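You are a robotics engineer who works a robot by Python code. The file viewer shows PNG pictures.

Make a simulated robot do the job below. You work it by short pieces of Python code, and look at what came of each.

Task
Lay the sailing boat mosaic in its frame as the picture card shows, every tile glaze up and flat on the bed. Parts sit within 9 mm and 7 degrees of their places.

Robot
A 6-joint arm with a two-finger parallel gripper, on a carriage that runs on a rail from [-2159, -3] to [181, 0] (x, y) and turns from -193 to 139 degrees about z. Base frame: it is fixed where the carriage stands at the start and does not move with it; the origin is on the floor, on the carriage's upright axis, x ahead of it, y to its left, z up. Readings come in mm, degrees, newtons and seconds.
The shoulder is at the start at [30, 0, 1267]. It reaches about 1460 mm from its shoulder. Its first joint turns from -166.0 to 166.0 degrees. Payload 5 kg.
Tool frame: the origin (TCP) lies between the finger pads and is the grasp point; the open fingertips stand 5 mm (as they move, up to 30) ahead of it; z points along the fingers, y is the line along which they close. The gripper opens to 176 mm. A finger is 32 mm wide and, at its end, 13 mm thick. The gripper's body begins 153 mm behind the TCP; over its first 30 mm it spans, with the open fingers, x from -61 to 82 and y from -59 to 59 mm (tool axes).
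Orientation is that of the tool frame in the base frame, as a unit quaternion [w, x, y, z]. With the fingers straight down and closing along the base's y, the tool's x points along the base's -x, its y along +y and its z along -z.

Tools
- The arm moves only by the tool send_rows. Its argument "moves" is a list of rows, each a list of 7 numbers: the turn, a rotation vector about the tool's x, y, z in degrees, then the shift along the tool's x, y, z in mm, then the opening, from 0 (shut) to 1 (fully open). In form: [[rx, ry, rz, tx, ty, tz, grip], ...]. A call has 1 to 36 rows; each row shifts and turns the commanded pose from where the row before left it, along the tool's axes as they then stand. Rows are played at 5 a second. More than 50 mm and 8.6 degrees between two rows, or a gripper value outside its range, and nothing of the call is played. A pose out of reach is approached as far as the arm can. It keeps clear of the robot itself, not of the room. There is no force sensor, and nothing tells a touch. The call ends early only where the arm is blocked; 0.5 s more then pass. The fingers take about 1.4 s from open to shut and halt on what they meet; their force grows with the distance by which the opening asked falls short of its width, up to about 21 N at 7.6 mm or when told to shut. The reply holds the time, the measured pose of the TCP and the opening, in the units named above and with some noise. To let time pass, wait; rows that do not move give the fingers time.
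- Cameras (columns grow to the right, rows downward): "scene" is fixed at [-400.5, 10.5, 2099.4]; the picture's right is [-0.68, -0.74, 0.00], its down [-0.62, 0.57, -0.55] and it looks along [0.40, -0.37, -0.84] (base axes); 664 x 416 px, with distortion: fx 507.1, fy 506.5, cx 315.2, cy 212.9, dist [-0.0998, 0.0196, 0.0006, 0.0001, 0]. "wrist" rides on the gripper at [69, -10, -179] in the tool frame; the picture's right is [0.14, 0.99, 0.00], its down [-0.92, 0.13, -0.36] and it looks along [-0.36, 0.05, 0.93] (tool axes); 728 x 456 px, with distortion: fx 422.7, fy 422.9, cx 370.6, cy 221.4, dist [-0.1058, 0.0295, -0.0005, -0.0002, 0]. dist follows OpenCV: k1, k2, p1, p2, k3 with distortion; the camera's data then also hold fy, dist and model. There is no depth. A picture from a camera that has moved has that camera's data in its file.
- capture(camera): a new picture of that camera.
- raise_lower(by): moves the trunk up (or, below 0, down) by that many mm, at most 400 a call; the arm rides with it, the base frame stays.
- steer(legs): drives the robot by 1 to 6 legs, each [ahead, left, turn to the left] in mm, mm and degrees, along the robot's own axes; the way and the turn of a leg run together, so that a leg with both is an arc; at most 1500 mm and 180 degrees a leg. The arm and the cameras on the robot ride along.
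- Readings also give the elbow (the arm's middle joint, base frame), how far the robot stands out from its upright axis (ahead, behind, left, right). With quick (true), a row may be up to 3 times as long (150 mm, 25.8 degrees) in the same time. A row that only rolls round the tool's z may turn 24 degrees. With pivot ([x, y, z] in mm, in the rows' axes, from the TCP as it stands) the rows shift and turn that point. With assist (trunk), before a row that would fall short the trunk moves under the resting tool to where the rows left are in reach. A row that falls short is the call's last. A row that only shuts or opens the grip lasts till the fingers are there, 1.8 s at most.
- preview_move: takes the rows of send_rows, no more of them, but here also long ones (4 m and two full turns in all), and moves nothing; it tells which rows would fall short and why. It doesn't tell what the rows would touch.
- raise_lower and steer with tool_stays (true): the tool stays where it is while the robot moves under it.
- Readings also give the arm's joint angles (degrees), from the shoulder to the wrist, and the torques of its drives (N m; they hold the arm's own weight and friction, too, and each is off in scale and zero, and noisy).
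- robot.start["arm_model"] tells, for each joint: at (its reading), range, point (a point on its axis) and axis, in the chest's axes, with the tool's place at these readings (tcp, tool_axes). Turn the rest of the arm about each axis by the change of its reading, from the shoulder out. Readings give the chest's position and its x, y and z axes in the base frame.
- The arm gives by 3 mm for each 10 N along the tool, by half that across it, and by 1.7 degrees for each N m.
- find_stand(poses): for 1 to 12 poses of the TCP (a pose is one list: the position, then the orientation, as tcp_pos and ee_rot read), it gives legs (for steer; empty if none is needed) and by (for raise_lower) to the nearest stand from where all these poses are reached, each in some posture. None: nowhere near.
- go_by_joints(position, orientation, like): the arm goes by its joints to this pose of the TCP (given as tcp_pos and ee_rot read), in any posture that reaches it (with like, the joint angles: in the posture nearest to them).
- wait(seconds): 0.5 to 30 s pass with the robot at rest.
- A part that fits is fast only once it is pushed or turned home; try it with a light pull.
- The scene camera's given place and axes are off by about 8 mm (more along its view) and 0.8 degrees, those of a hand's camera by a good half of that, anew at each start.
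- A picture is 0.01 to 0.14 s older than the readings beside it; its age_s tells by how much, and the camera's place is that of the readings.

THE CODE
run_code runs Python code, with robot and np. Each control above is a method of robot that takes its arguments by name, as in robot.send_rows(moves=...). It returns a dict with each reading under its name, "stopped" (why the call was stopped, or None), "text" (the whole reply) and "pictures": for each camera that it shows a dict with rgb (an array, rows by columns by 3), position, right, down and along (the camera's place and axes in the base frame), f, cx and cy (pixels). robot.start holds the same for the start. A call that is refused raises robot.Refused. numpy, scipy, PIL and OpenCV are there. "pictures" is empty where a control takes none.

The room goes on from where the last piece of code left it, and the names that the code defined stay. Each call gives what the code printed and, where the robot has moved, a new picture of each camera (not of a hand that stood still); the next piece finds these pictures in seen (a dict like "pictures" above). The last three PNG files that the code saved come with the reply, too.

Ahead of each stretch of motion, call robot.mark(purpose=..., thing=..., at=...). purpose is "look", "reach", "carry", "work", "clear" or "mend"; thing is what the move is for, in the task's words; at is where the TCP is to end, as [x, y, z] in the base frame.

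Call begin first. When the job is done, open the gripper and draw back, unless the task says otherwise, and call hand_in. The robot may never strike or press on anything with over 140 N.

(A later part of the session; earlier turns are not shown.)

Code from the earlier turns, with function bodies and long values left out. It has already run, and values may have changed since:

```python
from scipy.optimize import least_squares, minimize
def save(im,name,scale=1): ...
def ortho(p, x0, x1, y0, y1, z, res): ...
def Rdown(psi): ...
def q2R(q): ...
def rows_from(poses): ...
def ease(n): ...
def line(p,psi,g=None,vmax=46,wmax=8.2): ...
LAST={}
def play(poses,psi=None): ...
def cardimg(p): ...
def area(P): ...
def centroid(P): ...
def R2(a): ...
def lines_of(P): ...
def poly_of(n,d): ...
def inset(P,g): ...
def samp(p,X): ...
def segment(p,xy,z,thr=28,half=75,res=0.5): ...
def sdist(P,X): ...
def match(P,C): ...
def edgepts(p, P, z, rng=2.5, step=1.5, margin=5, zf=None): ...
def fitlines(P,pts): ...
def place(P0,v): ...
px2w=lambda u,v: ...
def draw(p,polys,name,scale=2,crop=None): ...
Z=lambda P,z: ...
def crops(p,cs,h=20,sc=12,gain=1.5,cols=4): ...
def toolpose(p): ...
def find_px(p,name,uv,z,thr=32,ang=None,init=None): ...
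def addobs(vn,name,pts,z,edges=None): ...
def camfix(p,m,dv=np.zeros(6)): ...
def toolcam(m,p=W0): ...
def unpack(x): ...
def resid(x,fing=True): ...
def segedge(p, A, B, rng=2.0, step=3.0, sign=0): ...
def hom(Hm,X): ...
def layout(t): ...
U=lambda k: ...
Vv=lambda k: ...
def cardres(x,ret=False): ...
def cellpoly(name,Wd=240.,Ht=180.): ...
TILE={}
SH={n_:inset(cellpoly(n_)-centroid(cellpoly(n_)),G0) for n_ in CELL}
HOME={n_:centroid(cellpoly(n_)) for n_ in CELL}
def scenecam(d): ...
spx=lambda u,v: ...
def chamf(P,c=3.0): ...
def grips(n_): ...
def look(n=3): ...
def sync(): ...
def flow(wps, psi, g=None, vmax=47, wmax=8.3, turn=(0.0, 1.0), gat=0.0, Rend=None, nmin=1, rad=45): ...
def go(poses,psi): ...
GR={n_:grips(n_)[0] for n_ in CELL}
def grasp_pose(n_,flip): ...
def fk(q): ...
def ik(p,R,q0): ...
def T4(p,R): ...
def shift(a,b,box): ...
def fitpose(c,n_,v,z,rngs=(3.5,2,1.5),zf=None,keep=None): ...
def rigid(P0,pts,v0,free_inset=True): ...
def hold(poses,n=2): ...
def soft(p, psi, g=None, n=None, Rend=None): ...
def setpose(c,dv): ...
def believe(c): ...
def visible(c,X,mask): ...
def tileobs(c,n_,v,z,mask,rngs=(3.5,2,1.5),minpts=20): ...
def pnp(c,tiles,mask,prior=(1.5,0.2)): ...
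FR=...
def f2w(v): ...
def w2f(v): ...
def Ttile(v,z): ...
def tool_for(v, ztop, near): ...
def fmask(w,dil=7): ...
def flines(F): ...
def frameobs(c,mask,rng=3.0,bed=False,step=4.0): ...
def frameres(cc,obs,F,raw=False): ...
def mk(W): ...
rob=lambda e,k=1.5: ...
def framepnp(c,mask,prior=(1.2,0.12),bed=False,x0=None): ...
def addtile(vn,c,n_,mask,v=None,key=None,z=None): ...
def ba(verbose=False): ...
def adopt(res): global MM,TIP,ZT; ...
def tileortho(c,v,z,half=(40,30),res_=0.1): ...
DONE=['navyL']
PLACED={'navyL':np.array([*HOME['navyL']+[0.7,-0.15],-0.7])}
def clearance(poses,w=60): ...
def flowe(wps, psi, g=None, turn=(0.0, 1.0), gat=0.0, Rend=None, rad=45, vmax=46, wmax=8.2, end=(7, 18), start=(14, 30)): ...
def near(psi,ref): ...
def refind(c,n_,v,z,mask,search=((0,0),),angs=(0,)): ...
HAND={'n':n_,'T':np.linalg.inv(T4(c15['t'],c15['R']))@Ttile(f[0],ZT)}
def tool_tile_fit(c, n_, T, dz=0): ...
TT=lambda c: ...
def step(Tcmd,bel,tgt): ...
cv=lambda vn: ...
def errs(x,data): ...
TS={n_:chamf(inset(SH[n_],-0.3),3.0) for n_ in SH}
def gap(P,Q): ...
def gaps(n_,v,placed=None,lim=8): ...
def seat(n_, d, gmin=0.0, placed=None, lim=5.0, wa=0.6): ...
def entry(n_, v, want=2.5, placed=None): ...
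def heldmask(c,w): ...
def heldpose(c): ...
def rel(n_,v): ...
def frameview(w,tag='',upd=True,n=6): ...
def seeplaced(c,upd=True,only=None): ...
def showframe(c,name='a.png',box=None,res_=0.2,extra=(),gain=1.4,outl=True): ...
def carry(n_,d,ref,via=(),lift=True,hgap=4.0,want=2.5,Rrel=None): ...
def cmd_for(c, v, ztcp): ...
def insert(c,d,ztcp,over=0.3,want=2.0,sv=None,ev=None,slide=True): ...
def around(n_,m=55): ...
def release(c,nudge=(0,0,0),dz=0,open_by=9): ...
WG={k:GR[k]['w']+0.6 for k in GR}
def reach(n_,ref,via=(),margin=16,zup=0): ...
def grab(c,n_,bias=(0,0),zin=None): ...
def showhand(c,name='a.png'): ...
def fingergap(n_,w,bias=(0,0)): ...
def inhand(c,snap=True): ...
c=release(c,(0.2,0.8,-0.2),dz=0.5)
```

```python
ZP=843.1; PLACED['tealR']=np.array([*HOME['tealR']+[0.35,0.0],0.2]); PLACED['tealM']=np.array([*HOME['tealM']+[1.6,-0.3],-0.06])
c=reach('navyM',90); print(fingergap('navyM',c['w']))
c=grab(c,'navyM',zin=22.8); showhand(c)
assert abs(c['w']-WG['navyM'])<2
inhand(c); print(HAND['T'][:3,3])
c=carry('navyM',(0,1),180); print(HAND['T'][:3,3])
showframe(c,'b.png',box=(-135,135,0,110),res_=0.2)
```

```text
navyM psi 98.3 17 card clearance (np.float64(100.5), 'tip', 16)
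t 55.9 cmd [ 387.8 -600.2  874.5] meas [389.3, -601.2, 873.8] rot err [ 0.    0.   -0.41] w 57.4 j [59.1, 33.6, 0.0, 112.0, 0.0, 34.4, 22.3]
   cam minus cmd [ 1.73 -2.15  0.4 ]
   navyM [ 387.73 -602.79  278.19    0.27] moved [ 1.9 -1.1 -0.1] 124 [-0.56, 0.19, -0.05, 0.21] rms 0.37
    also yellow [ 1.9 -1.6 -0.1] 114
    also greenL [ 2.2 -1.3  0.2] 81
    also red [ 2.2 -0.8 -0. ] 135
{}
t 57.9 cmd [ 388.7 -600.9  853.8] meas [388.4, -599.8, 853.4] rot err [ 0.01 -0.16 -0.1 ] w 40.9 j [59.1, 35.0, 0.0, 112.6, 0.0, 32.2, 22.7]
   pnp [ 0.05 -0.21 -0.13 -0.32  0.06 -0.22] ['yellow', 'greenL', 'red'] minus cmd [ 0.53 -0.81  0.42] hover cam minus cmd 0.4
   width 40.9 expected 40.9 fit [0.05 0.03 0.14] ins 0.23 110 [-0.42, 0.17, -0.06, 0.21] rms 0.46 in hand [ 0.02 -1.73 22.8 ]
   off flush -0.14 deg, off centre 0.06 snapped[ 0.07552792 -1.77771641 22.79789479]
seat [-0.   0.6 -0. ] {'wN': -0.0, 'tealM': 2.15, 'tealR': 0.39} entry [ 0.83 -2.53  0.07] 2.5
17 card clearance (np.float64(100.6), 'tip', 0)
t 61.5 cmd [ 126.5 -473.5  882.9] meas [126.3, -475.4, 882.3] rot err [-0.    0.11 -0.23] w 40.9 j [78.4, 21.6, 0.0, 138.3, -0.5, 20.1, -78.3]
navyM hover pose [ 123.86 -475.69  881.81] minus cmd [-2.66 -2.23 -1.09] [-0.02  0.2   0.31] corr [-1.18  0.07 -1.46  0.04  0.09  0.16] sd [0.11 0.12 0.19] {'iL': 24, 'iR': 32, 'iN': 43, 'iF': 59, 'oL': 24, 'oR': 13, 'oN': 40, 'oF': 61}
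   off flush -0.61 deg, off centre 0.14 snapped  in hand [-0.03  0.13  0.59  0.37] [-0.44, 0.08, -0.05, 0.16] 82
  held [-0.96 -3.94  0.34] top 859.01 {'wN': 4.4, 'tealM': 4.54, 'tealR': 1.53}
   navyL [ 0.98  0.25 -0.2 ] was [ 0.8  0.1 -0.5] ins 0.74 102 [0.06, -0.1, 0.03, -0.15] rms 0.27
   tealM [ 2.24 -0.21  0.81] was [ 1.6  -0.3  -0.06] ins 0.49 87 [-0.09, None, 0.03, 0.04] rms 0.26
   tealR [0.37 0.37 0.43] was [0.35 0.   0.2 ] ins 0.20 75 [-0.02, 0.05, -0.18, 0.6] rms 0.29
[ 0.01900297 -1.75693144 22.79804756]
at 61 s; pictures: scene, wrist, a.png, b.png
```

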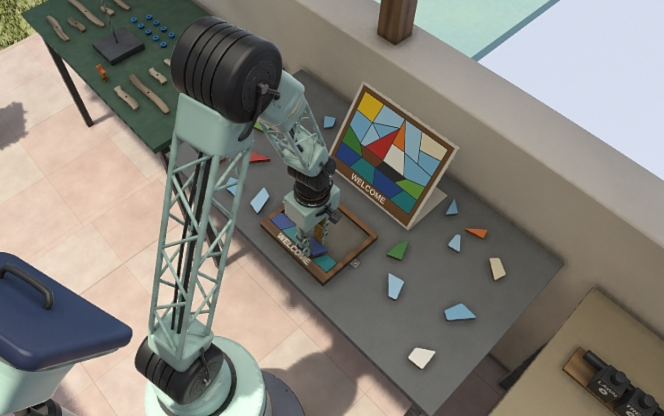

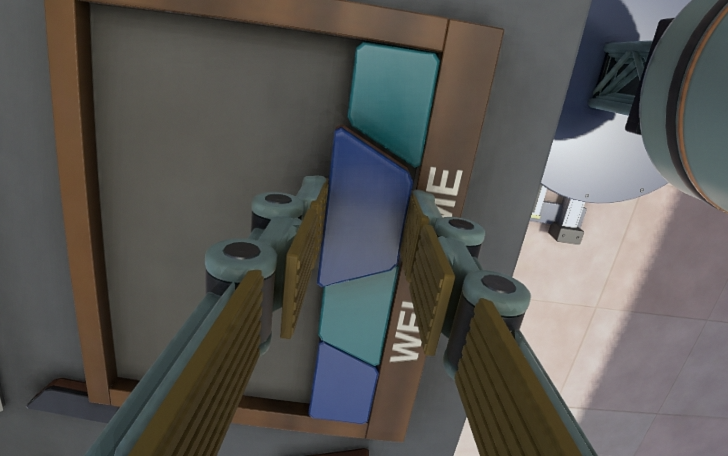

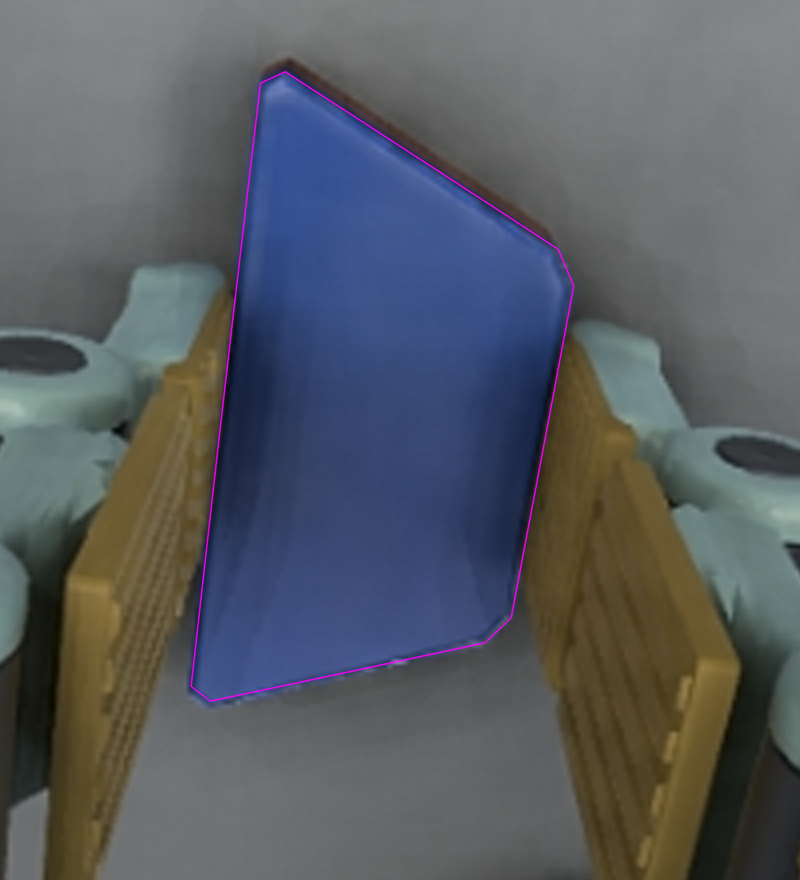

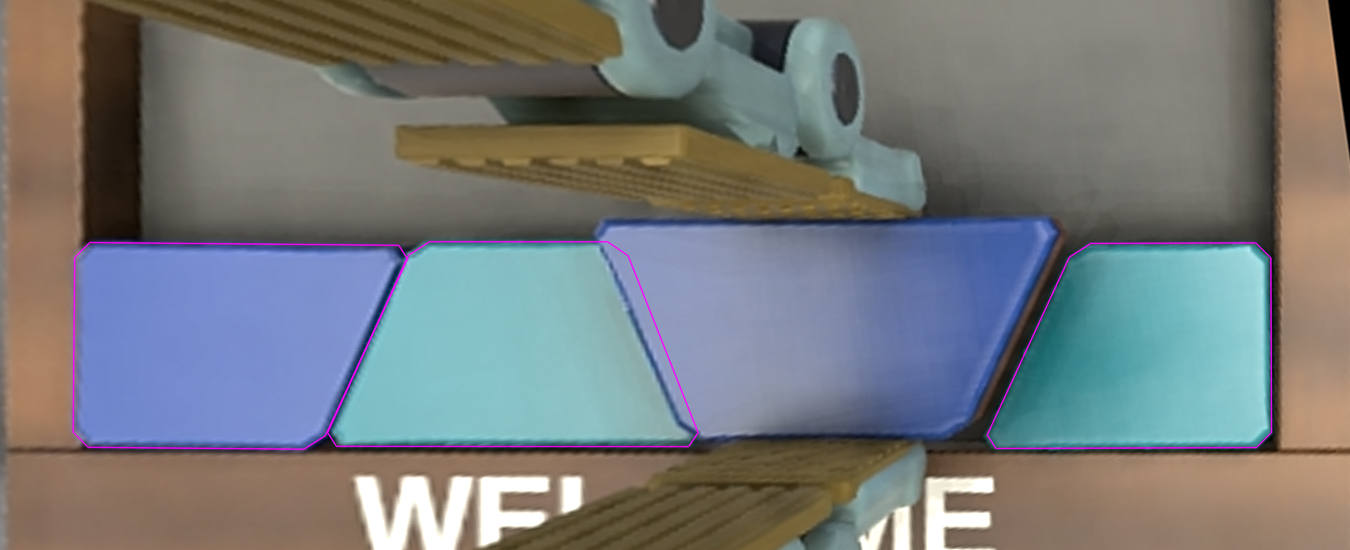

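```python
h=np.r_[HOME['navyM'],0]
c=insert(c,(0,1),873.2,over=1.2,sv=h+[0.8,0.4,0],ev=h+[0.8,-3.5,0])
showframe(c,box=around('navyM'),res_=0.12,outl=False)
```

```text
seat [0.8 0.4 0. ] entry [ 0.8 -3.5  0. ] {'wN': 4.1, 'tealM': 2.91, 'tealR': 2.85}
t 62.9 cmd [ 128.3 -467.9  874.3] meas [127.7, -469.8, 873.9] rot err [ 0.11  0.11 -0.23] w 40.9 j [78.2, 22.2, 0.0, 139.3, -0.6, 18.3, -77.5]
   torques [0.55, -38.93, -0.78, -16.43, 0.33, 1.65, 0.88]
navyM in pose [ 125.47 -470.75  873.63] minus cmd [-2.8  -2.83 -0.66] [-0.14  0.21  0.16] corr [-0.82  0.23 -1.51 -0.    0.01  0.06] sd [0.09 0.11 0.2 ] {'iL': 23, 'iR': 23, 'iN': 43, 'iF': 58, 'oL': 23, 'oR': 7, 'oN': 41, 'oF': 57}
   off flush -0.74 deg, off centre 0.12 snapped  in hand [-0.19  0.09  0.65  0.33] [-0.45, 0.09, -0.02, 0.22] 76
  held [ 0.5   0.94 -0.13] top 850.84 {'wN': -0.39, 'tealM': 1.58, 'tealR': 0.63}
   navyL [ 1.21  0.22 -0.26] was [ 0.8  0.1 -0.5] ins 0.67 105 [0.15, -0.11, 0.06, -0.17] rms 0.34
   tealM [ 2.26 -0.24  0.61] was [ 1.6  -0.3  -0.06] ins 0.48 87 [-0.08, None, -0.04, 0.02] rms 0.35
   tealR [0.54 0.38 1.1 ] was [0.35 0.   0.2 ] ins 0.34 70 [-0.01, -0.06, -0.08, None] rms 0.27
at 63 s; pictures: scene, wrist, a.png
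```

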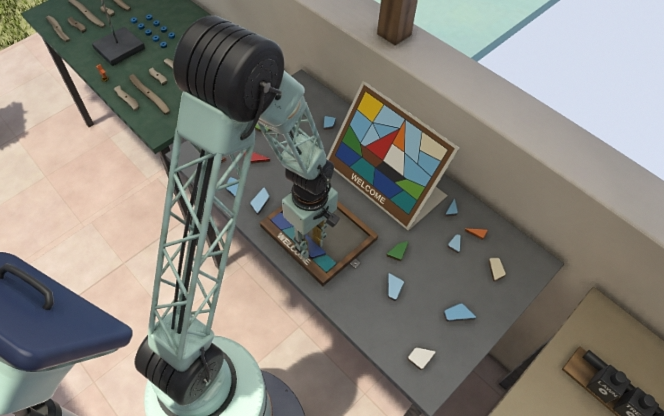

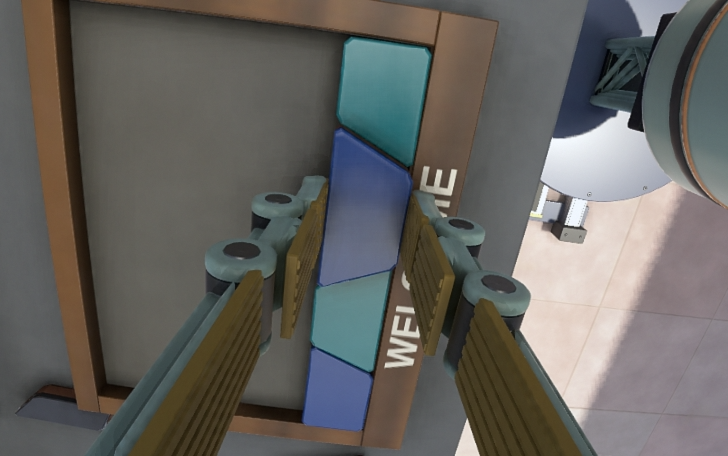

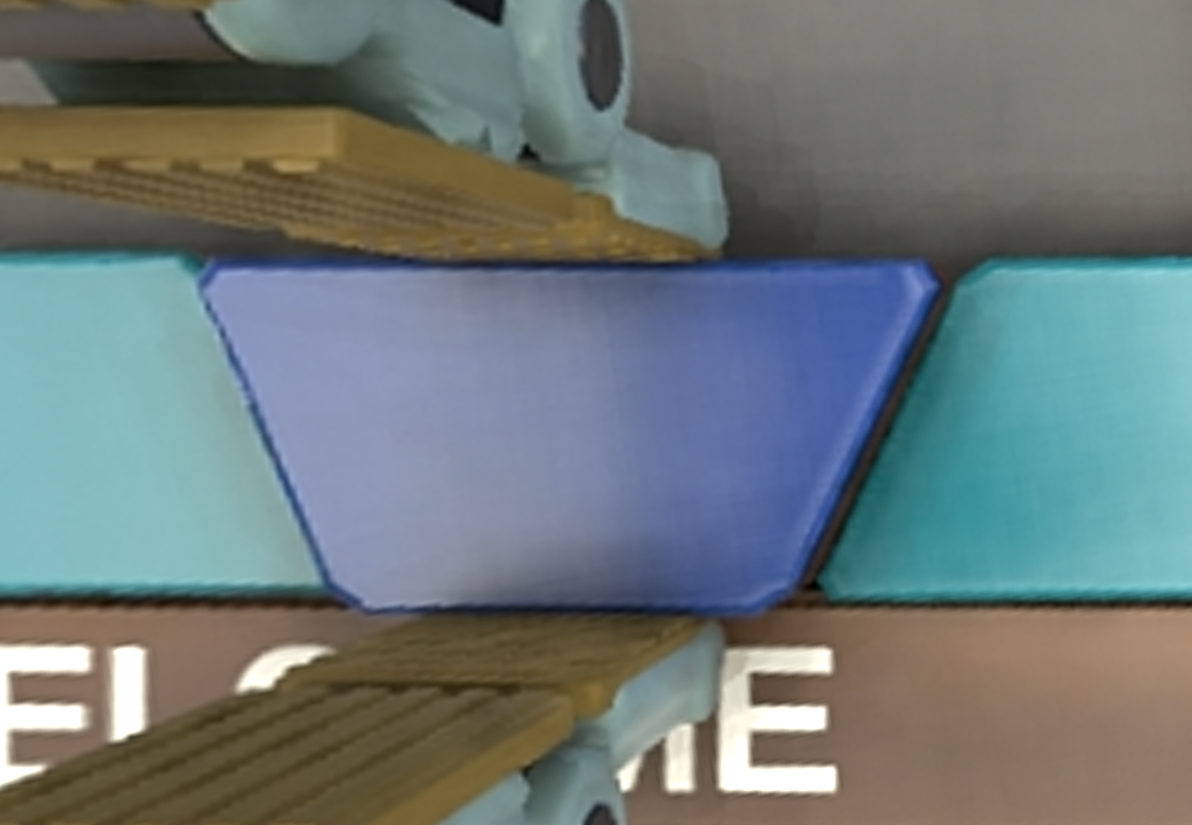

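```python
c=release(c,(0,-0.3,0),dz=-2.8); print(LAST['joint torques'])
showframe(c,box=(-135,135,0,110),res_=0.2,outl=False)
```

```text
t 64.2 cmd [ 128.3 -468.2  871.5] meas [127.5, -467.5, 872.4] rot err [-0.23  0.   -0.11] w 50.6 j [78.3, 22.3, 0.0, 139.2, 0.2, 18.7, -78.4]
navyM let go pose [ 125.46 -469.52  872.65] minus cmd [-2.81 -1.31  1.16] [0.23 0.01 0.22] corr [-0.18  0.51 -1.04 -0.01  0.05  0.14] sd [0.09 0.11 0.2 ] {'iL': 22, 'iR': 24, 'iN': 59, 'iF': 58, 'oL': 22, 'oR': 7, 'oN': 45, 'oF': 57}
  lies [ 1.46  0.67 -0.26] ins 0.76 88 [-0.02, None, -0.0, -0.03] rms 0.21 {'wN': -0.17, 'tealM': 0.77, 'tealR': 1.54}
   navyL [ 1.16  0.19 -0.49] was [ 0.8  0.1 -0.5] ins 0.67 105 [0.22, -0.17, 0.05, -0.23] rms 0.37
   tealM [ 2.13 -0.33  0.68] was [ 1.6  -0.3  -0.06] ins 0.50 109 [-0.05, 0.02, -0.07, -0.02] rms 0.29
   tealR [0.92 0.39 0.18] was [0.35 0.   0.2 ] ins 0.15 95 [-0.09, 0.24, -0.37, 0.13] rms 0.29
   navyM [ 1.14  0.73 -0.17] was [ 1.46  0.67 -0.26] ins 0.65 99 [-0.17, 0.32, -0.03, 0.12] rms 0.28
[0.92, -37.72, -0.91, -16.74, 0.28, 0.94, 0.73]
at 64 s; pictures: scene, wrist, a.png
```

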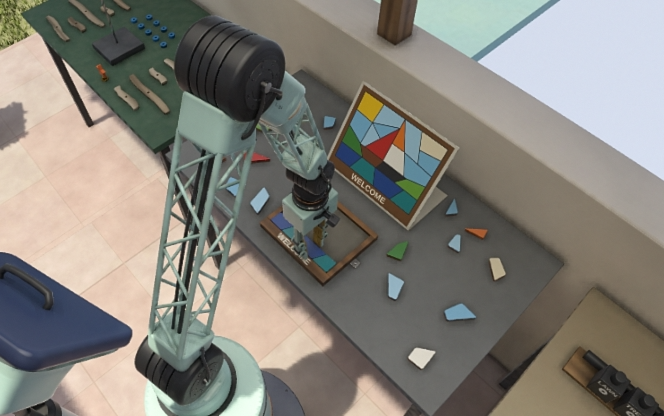

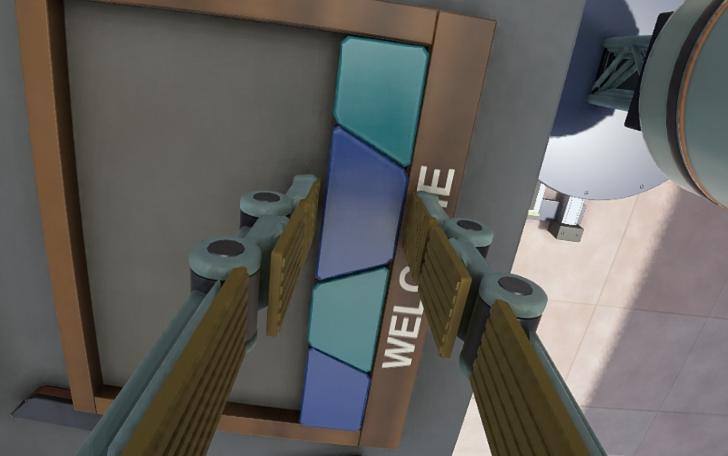

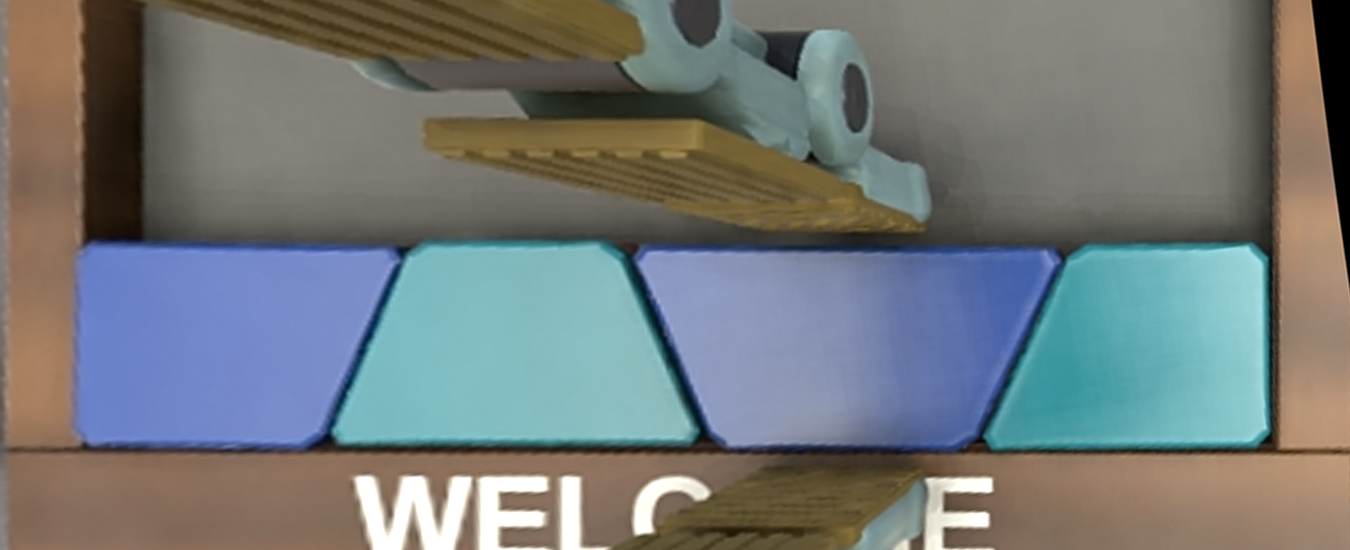

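```python
ZP=843.4; TIPC=31.2; ZIN=23.0; ZPL=875.3
def setp(k,d): PLACED[k]=np.r_[HOME[k],0]+d
setp('navyL',[0.65,0.2,-0.35]); setp('tealM',[1.75,-0.3,0.4]); setp('tealR',[0.6,0.3,0.2]); setp('navyM',[1.0,0.6,-0.1])
OFF=np.array([-1.3,-1.2,-0.2]); OPSI=0.2
def fetch(n_,ref,d,refp,via=(),margin=16,bias=(0,0),viaback=None,zin=None,want=2.5):
    c=reach(n_,ref,via=via,margin=margin); fg=fingergap(n_,c['w'],bias); print('   finger room',fg); assert min(fg.values(),default=9)>2.5
    c=grab(c,n_,bias=bias,zin=zin); showhand(c)
    assert abs(c['w']-WG[n_])<2.0,'unexpected width'
    inhand(c); print(HAND['T'][:3,3].round(2))
    c=carry(n_,d,refp,via=via[::-1] if viaback is None else viaback,want=want); print('   ',HAND['T'][:3,3].round(2))
    showframe(c,'b.png',box=around(n_,62),res_=0.15); return c
c=fetch('greenD',90,(1,1),-25)
```

```text
greenD psi 89.1 16 card clearance (np.float64(60.9), 'tip', 15)
t 67.8 cmd [ -50.9 -646.   875.2] meas [-51.4, -646.7, 875.4] rot err [-0.16  0.   -0.05] w 57.1 j [97.1, 30.8, 0.0, 118.2, 0.1, 30.9, -6.5]
   cam minus cmd [ 0.08 -2.98  0.65]
   greenD [ -46.58 -659.4   113.7    -0.1 ] moved [ 0.4 -0.7 -0.1] 106 [-0.12, 0.11, 0.08, 0.01] rms 0.35
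    also cream [ 0.7 -0.1  0.3] 69
    also paletop [ 0.5 -0.2 -0.3] 78
   finger room {}
t 70.0 cmd [ -50.7 -645.7  854. ] meas [-50.5, -647.7, 854.4] rot err [-0.   -0.16 -0.11] w 41.3 j [97.1, 32.4, 0.0, 118.9, 0.1, 28.6, -6.2]
   pnp [ 0.53 -1.4  -0.45 -0.01 -0.13  0.08] ['cream', 'paletop'] minus cmd [ 0.22 -3.35  0.76] hover cam minus cmd 0.65
   width 41.3 expected 41.0 fit [-0.47  1.24  0.25] ins 0.09 104 [-0.08, 0.0, -0.12, 0.0] rms 0.36 in hand [-10.26   3.88  23.  ]
   off flush -0.16 deg, off centre -0.55 snapped[-10.16   4.26  23.  ]
seat [ 0.53  1.07 -0.07] {'wL': 0.0, 'navyL': 0.0, 'tealM': 3.05} entry [-1.98 -1.41 -0.1 ] 2.5
21 card clearance (np.float64(59.2), 'tip', 0)
t 74.4 cmd [ 264.2 -510.5  883.6] meas [264.8, -508.7, 883.2] rot err [ 0.09 -0.14 -0.24] w 41.3 j [65.3, 25.4, 0.0, 129.2, 0.1, 25.4, 139.3]
greenD hover pose [ 263.69 -511.7   883.37] minus cmd [-0.47 -1.23 -0.23] [ 0.05 -0.02  0.19] corr [ 0.17 -0.75 -0.37 -0.03  0.06  0.18] sd [0.09 0.21 0.2 ] {'iL': 30, 'iN': 28, 'iF': 59, 'oL': 46, 'oN': 13, 'oF': 61}
   off flush -0.29 deg, off centre -0.45 snapped  in hand [0.29 0.18 0.27 0.48] [-0.06, 0.09, -0.07, 0.07] 93
  held [-0.94 -1.49 -0.1 ] top 860.37 {'wL': 1.46, 'navyL': 2.58, 'tealM': 4.37}
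   tealM [ 1.5  -0.38  0.51] was [ 1.75 -0.3   0.4 ] ins 0.23 84 [0.05, -0.06, 0.34, -0.06] rms 0.26
   tealR [ 0.63 -0.29  0.56] was [0.6 0.3 0.2] ins -0.04 32 [-0.01, None, 0.0, -0.01] rms 0.25
   navyM [0.81 0.39 0.37] was [ 1.   0.6 -0.1] ins 0.43 123 [-0.21, 0.15, -0.04, 0.17] rms 0.34
    [-9.94  4.24 23.  ]
at 74 s; pictures: scene, wrist, a.png, b.png
```

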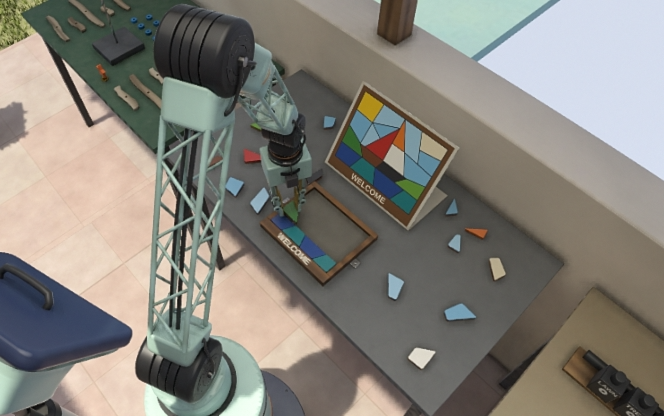

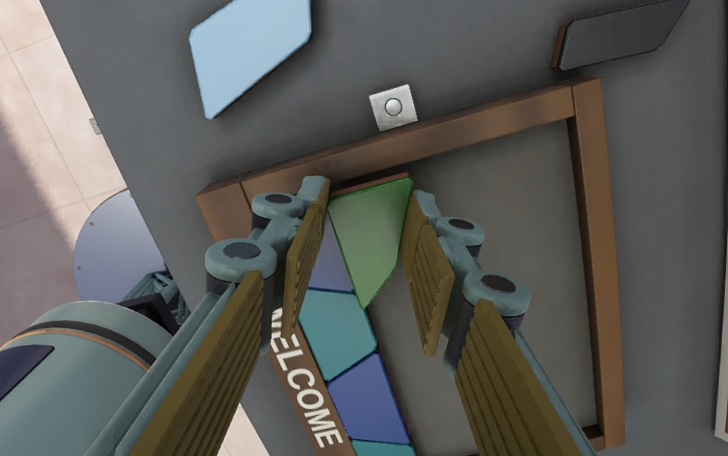

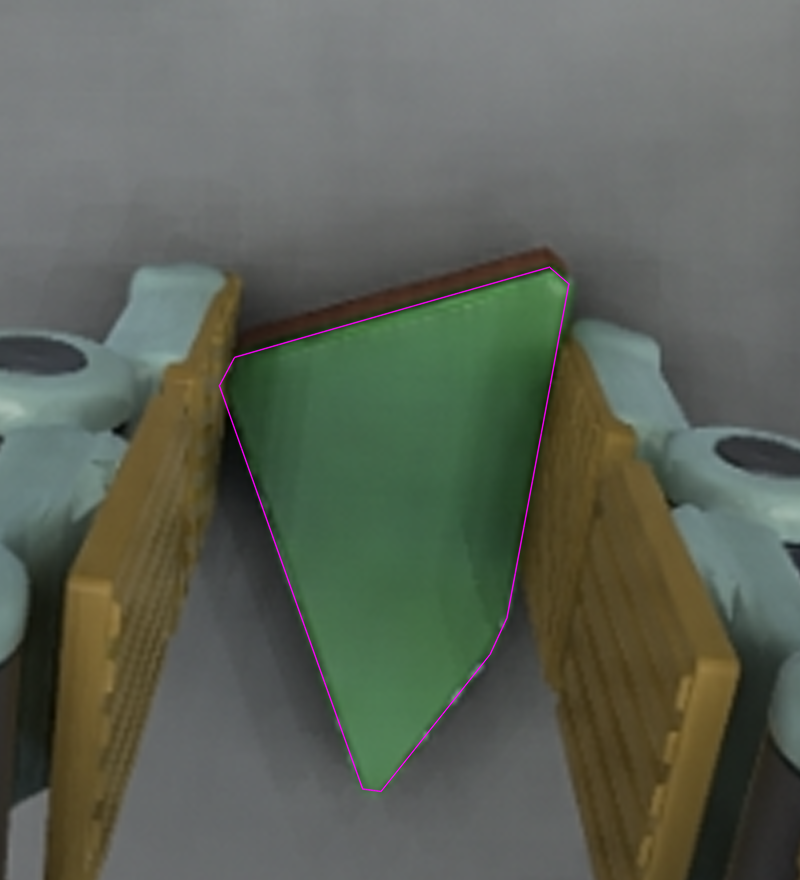

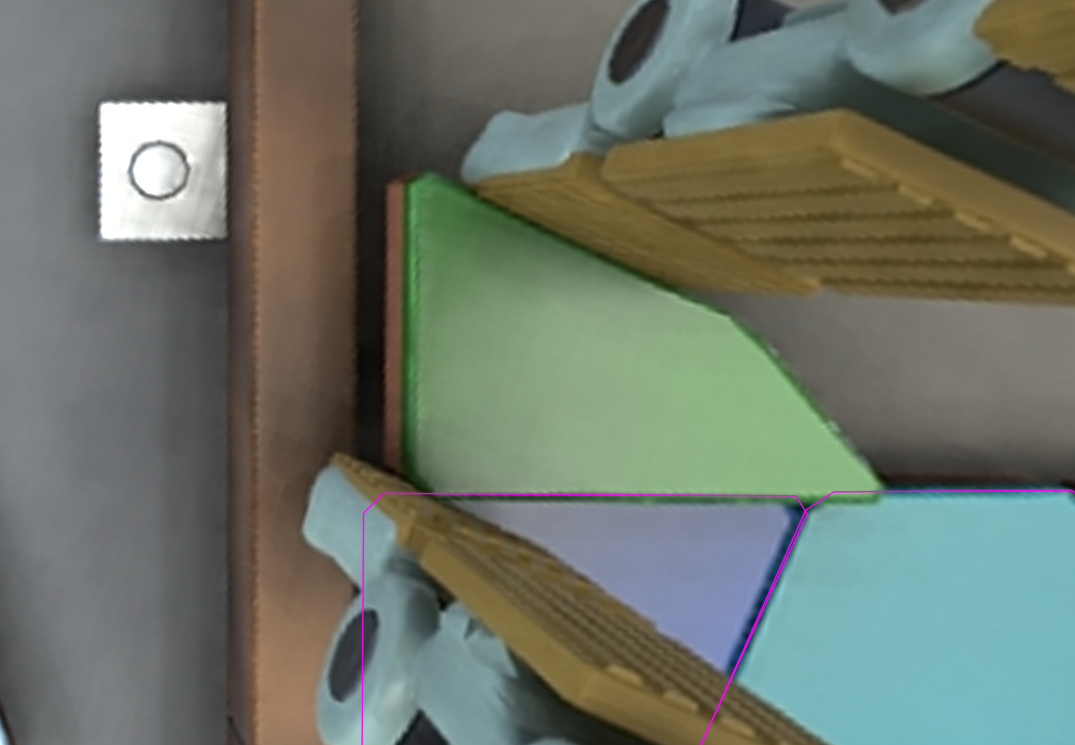

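```python
c=insert(c,(0.45,1),ZPL,over=1.3,sv=seat('greenD',(1,1)))
showframe(c,box=around('greenD'),res_=0.12,outl=False)
```

```text
seat [ 0.53  1.07 -0.07] entry [-1.48 -0.91 -0.1 ] {'wL': 2.0, 'navyL': 2.0, 'tealM': 3.59}
t 75.8 cmd [ 266.1 -506.7  875.5] meas [266.6, -507.0, 875.0] rot err [-0.2   0.16 -0.21] w 41.3 j [65.0, 25.8, 0.0, 129.9, -0.2, 24.0, 139.8]
   torques [-0.8, -44.9, -0.78, -17.77, 0.45, 1.78, 0.83]
greenD in pose [ 264.6  -508.81  875.64] minus cmd [-1.55 -2.1   0.11] [-0.32 -0.02  0.23] corr [-1.96  0.4  -0.23 -0.02  0.09  0.1 ] sd [0.09 0.2  0.2 ] {'iL': 22, 'iN': 26, 'iF': 59, 'oL': 42, 'oN': 12, 'oF': 62}
   off flush -0.21 deg, off centre -0.43 snapped  in hand [0.17 0.21 0.17 0.45] [-0.05, 0.18, -0.09, 0.07] 95
  held [ 0.05  1.19 -0.04] top 852.63 {'wL': 0.49, 'navyL': -0.13, 'tealM': 2.7}
   tealM [ 1.69 -0.3   0.29] was [ 1.75 -0.3   0.4 ] ins 0.30 94 [-0.02, -0.01, -0.05, -0.04] rms 0.25
   navyM [1.15 0.33 0.34] was [ 1.   0.6 -0.1] ins 0.43 123 [-0.15, 0.16, -0.13, 0.07] rms 0.36
at 76 s; pictures: scene, wrist, a.png
```

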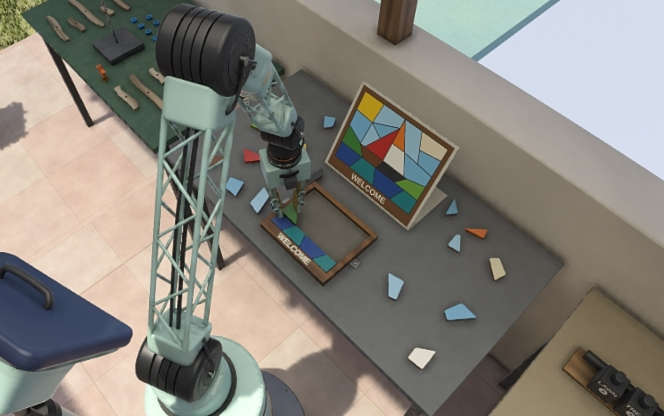

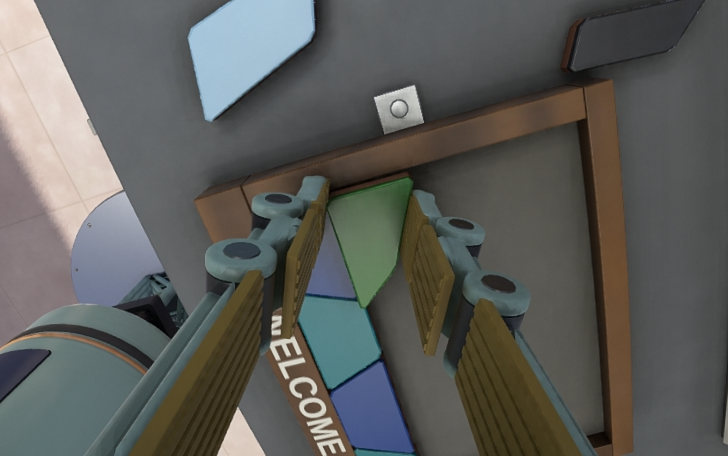

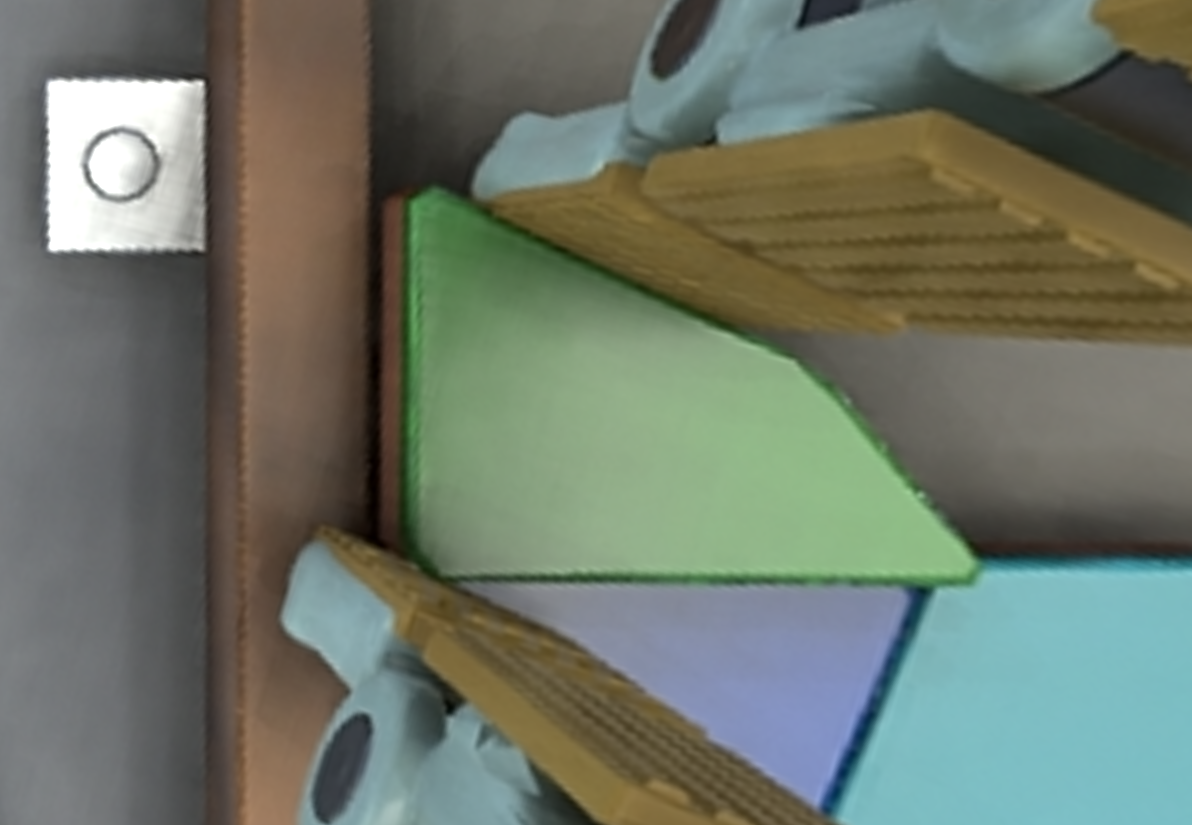

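```python
c=release(c)
showframe(c,box=around('greenD'),res_=0.12,outl=False)
```

```text
t 76.8 cmd [ 266.1 -506.7  875.5] meas [265.3, -506.0, 874.9] rot err [-0.22  0.05 -0.21] w 50.2 j [65.0, 25.8, 0.0, 129.9, -0.1, 24.1, 139.6]
greenD let go pose [ 263.98 -508.23  875.86] minus cmd [-2.16 -1.51  0.33] [-0.15 -0.03  0.37] corr [-0.6   0.66 -1.28 -0.    0.06  0.12] sd [0.08 0.19 0.2 ] {'iL': 35, 'iN': 31, 'iF': 59, 'oL': 43, 'oN': 12, 'oF': 58}
  lies [0.41 1.01 0.5 ] ins 0.39 100 [-0.06, 0.14, -0.06, 0.03] rms 0.26 {'wL': -0.1, 'navyL': -0.17, 'tealM': 3.26}
   navyL [2.23 1.26 0.05] was [ 0.65  0.2  -0.35] ins 0.00 58 [None, -0.06, 0.01, None] rms 0.22
   tealM [ 1.42 -0.37  0.39] was [ 1.75 -0.3   0.4 ] ins 0.24 107 [0.0, 0.02, -0.04, 0.01] rms 0.27
   navyM [0.7  0.4  0.53] was [ 1.   0.6 -0.1] ins 0.45 124 [-0.16, 0.15, -0.01, 0.09] rms 0.37
   greenD [0.44 1.01 0.44] was [0.41 1.01 0.5 ] ins 0.40 98 [-0.05, -0.01, -0.06, 0.04] rms 0.19
at 77 s; pictures: scene, wrist, a.png
```

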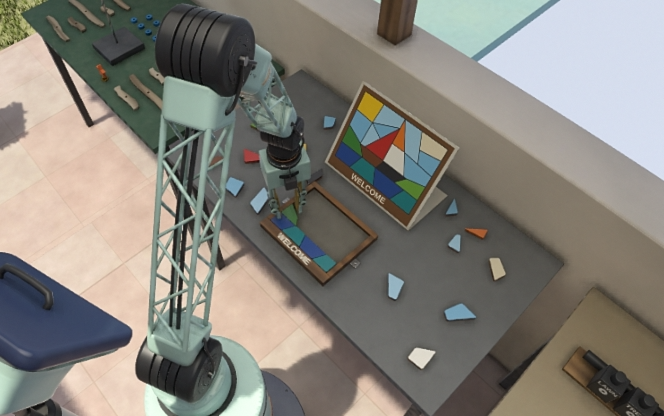

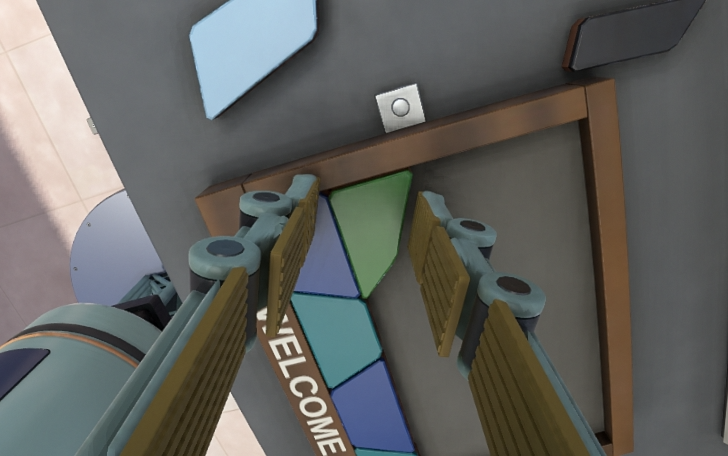

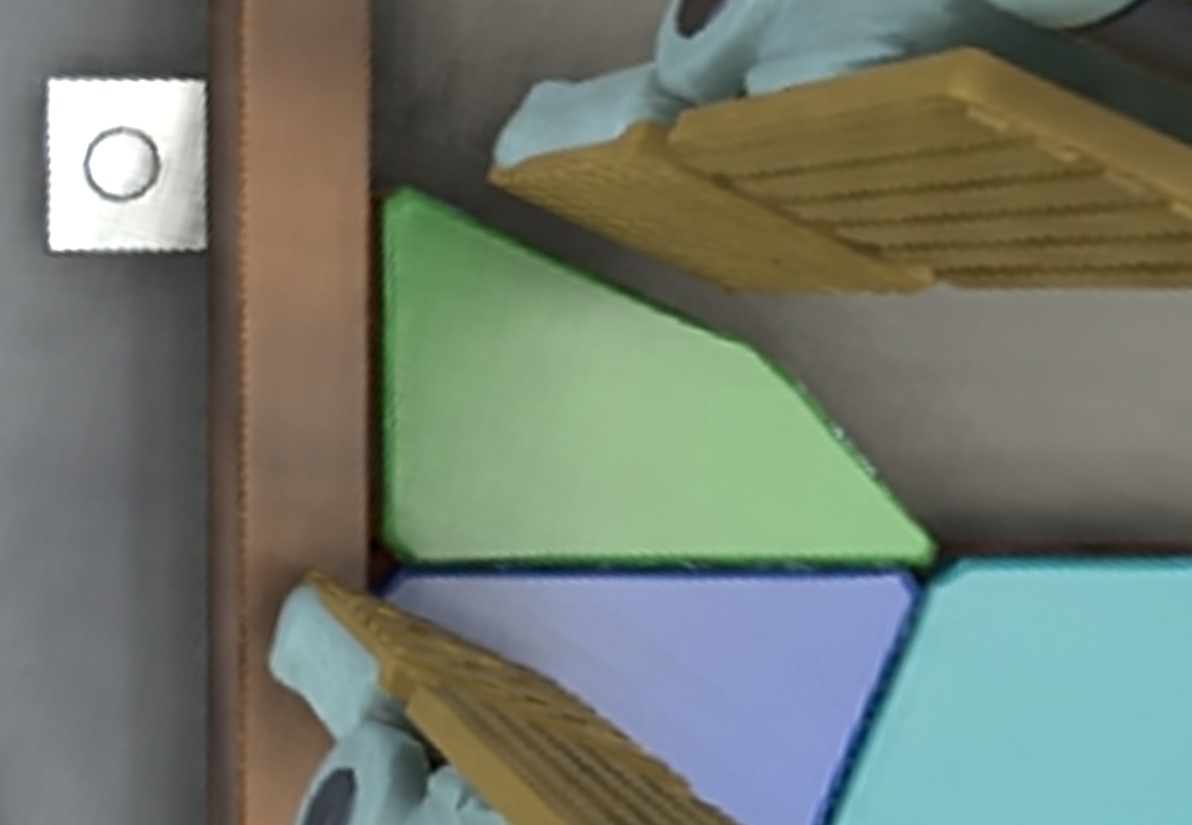

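```python
setp('greenD',[0.3,1.0,0.4]); setp('tealM',[1.65,-0.3,0.4]); setp('navyM',[0.95,0.5,0.15]); setp('navyL',[0.65,0.45,-0.1])
OFFT=np.array([0.1,-1.8,0.0])
c=fetch('greenL',30,(-1,1),15)
```

```text
greenL psi 31.3 13 card clearance (np.float64(122.6), 'tip', 5)
t 79.8 cmd [ 586.9 -686.3  875.2] meas [586.0, -686.8, 875.6] rot err [-0.11 -0.03  0.07] w 50.2 j [50.9, 45.5, 0.0, 84.7, -0.2, 49.8, 98.0]
   cam minus cmd [-1.31 -2.31  0.12]
   greenL [ 597.95 -681.56  376.09   -0.06] moved [-1.9  1.7 -0.3] 89 [0.0, 0.09, -0.06, 0.25] rms 0.23
    also red [-1.9  0.4  0.1] 137
   finger room {}
t 81.7 cmd [ 585.7 -684.3  854. ] meas [586.3, -684.8, 854.2] rot err [ 0.03 -0.11 -0.36] w 35.1 j [50.8, 46.5, 0.0, 85.5, -0.2, 48.0, 98.1]
   pnp [-0.31 -1.35 -0.02 -0.06  0.06 -0.14] ['red'] minus cmd [-0.07 -2.26 -0.07] hover cam minus cmd 0.12
   width 35.1 expected 35.1 fit [-0.84  0.39  0.56] ins -0.10 98 [-0.06, 0.19, -0.27, 0.29] rms 0.45 in hand [12.98  1.77 22.99]
   off flush -0.56 deg, off centre -0.64 snapped[12.57  2.41 22.99]
seat [-0.53  1.26  0.09] {'wR': 0.0, 'tealR': 0.0, 'navyM': 0.1} entry [ 1.98 -1.21  0.14] 2.5
20 card clearance (np.float64(93.0), 'tip', 6)
t 85.8 cmd [  57.8 -508.9  883.6] meas [58.9, -509.8, 884.4] rot err [-0.04  0.34 -0.04] w 35.1 j [86.9, 22.7, 0.0, 135.2, 0.7, 22.2, 77.5]
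greenL hover pose [  57.47 -510.83  884.52] minus cmd [-0.34 -1.97  0.94] [ 0.19 -0.14  0.06] corr [-0.78  0.35 -0.43  0.06  0.11  0.15] sd [0.23 0.14 0.21] {'iN': 25, 'iF': 46, 'oR': 10, 'oN': 26, 'oF': 41}
   off flush -1.08 deg, off centre -0.55 snapped  in hand [0.71 0.88 0.99 0.06] [0.07, 0.1, -0.27, 0.29] 94
  held [ 3.44 -1.82  0.08] top 861.57 {'wR': 3.97, 'tealR': 3.09, 'navyM': 3.19}
   tealR [ 0.15 -0.28  0.84] was [0.6 0.3 0.2] ins 0.00 54 [0.0, None, None, 0.02] rms 0.20
   navyM [ 0.3   0.54 -0.38] was [0.95 0.5  0.15] ins 0.73 84 [-0.01, -0.02, -0.0, None] rms 0.07
    [13.02  2.41 22.99]
at 86 s; pictures: scene, wrist, a.png, b.png
```

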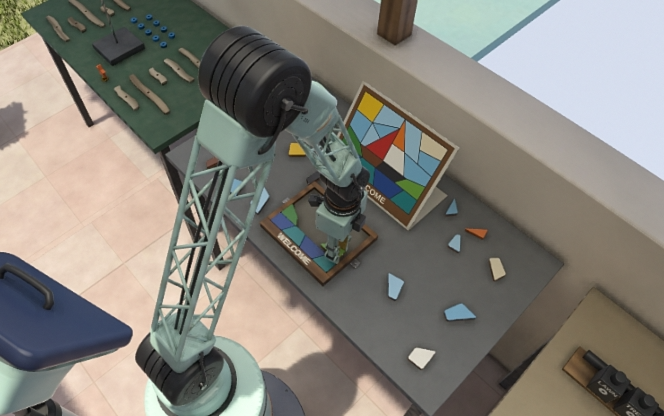

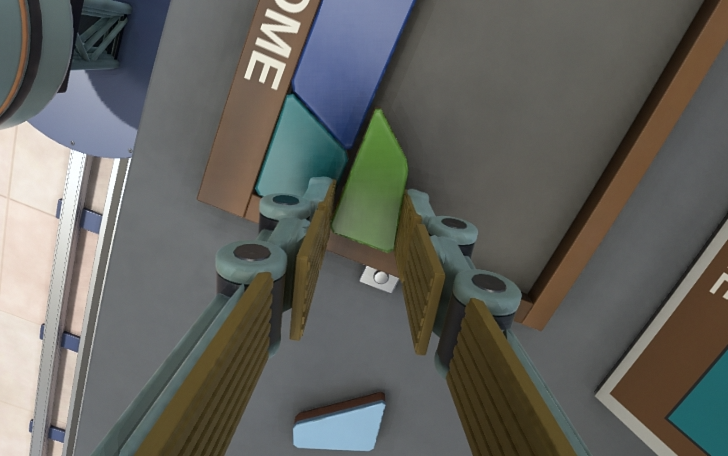

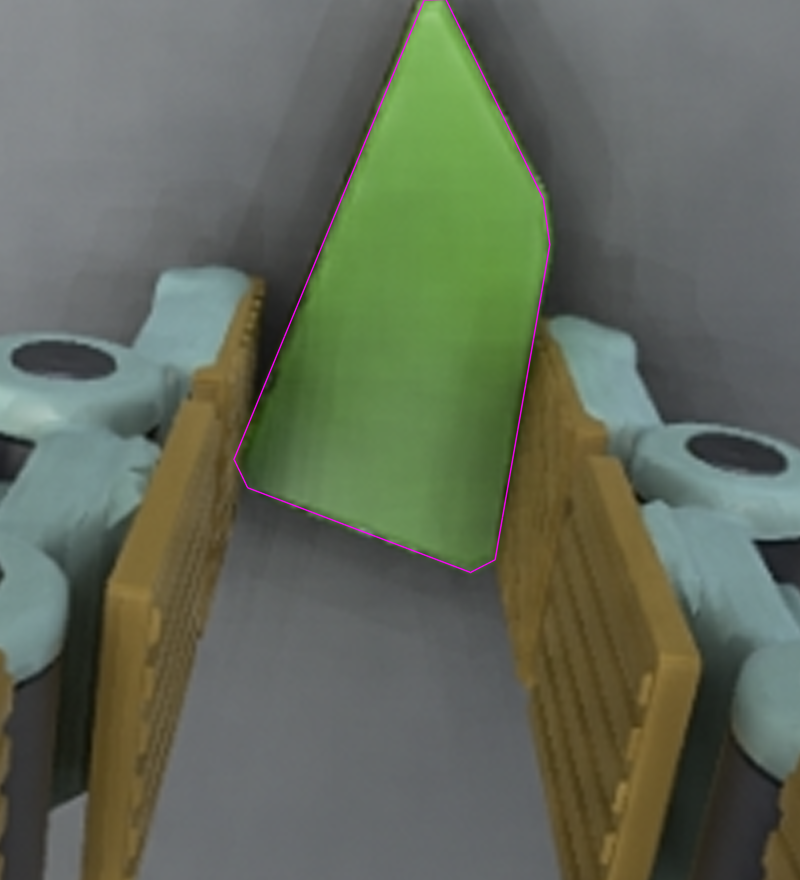

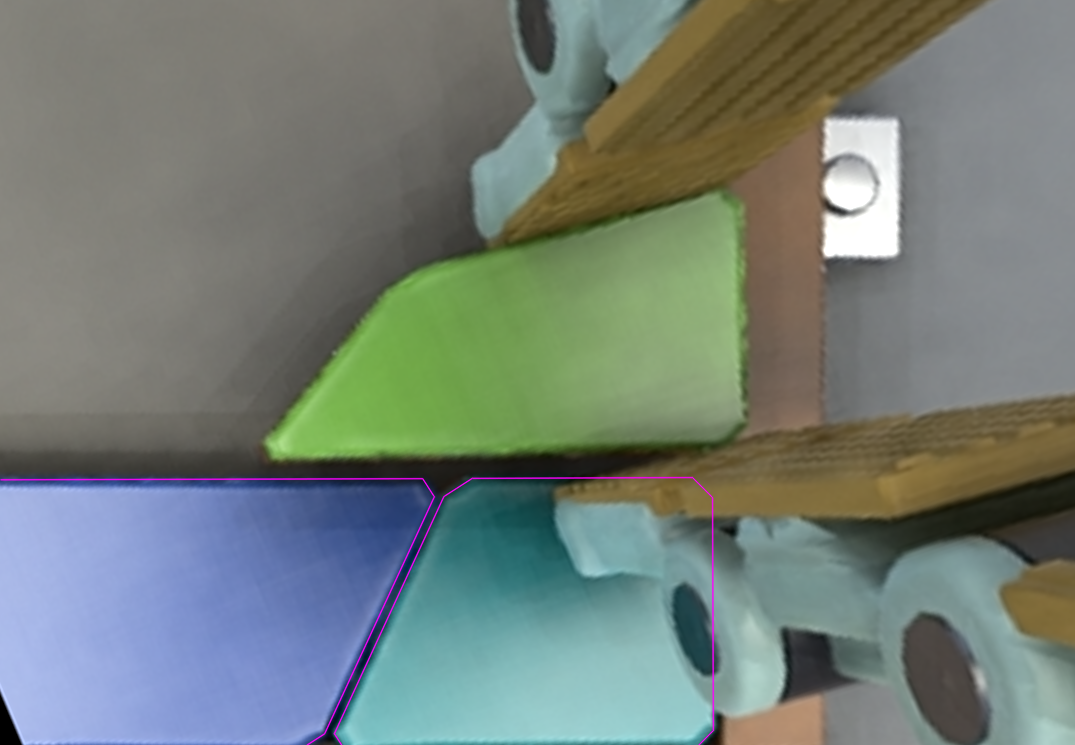

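```python
def edgeangles(c):
    n_=HAND['n']; cc,f=tool_tile_fit(c,n_,HAND['T']); P=SH[n_]; Q,cnt=fitlines(P,f[1]); n,d=lines_of(P); n2,d2=lines_of(Q)
    mid=(P+np.roll(P,-1,0))/2
    return np.degrees(np.arcsin(n[:,0]*n2[:,1]-n[:,1]*n2[:,0])).round(2),(d2-(n2*mid).sum(1)).round(2),cnt
print(edgeangles(c)); print(SH['greenL'].round(1),GR['greenL'])
_inh=inhand
def inhand(c,snap=None):
    g=GR[HAND['n']]; par=g['far'][1]-g['far'][0]>10
    return _inh(c,par if snap is None else snap)
inhand(c); print(rel('greenL',heldpose(c)[0]),edgeangles(c))
```

```text
(array([ 2.64,  1.55, -0.03,  2.31]), array([ 0.49, -0.33, -0.79, -0.36]), [38, 15, 26, 15])
[[ 40.5  14.2]
 [-26.6  14.2]
 [-26.6 -22.3]
 [ 19.9 -10. ]] {'edge': 2, 'w': np.float64(34.5), 'score': np.float64(7.2), 'off': np.float64(-13.5), 'marg': np.float64(9.3), 'ctr': array([-13.7 ,  -1.01]), 'ang': np.float64(14.86), 'far': (np.float64(-19.1), np.float64(-19.1))}
   off flush -1.08 deg, off centre -0.55[ 3.71 -1.06  1.  ] (array([ 1.72,  0.65, -0.94,  1.4 ]), array([-0.38,  0.03, -0.23,  0.23]), [38, 15, 26, 15])
at 86 s; pictures: none, as the robot has not moved
```

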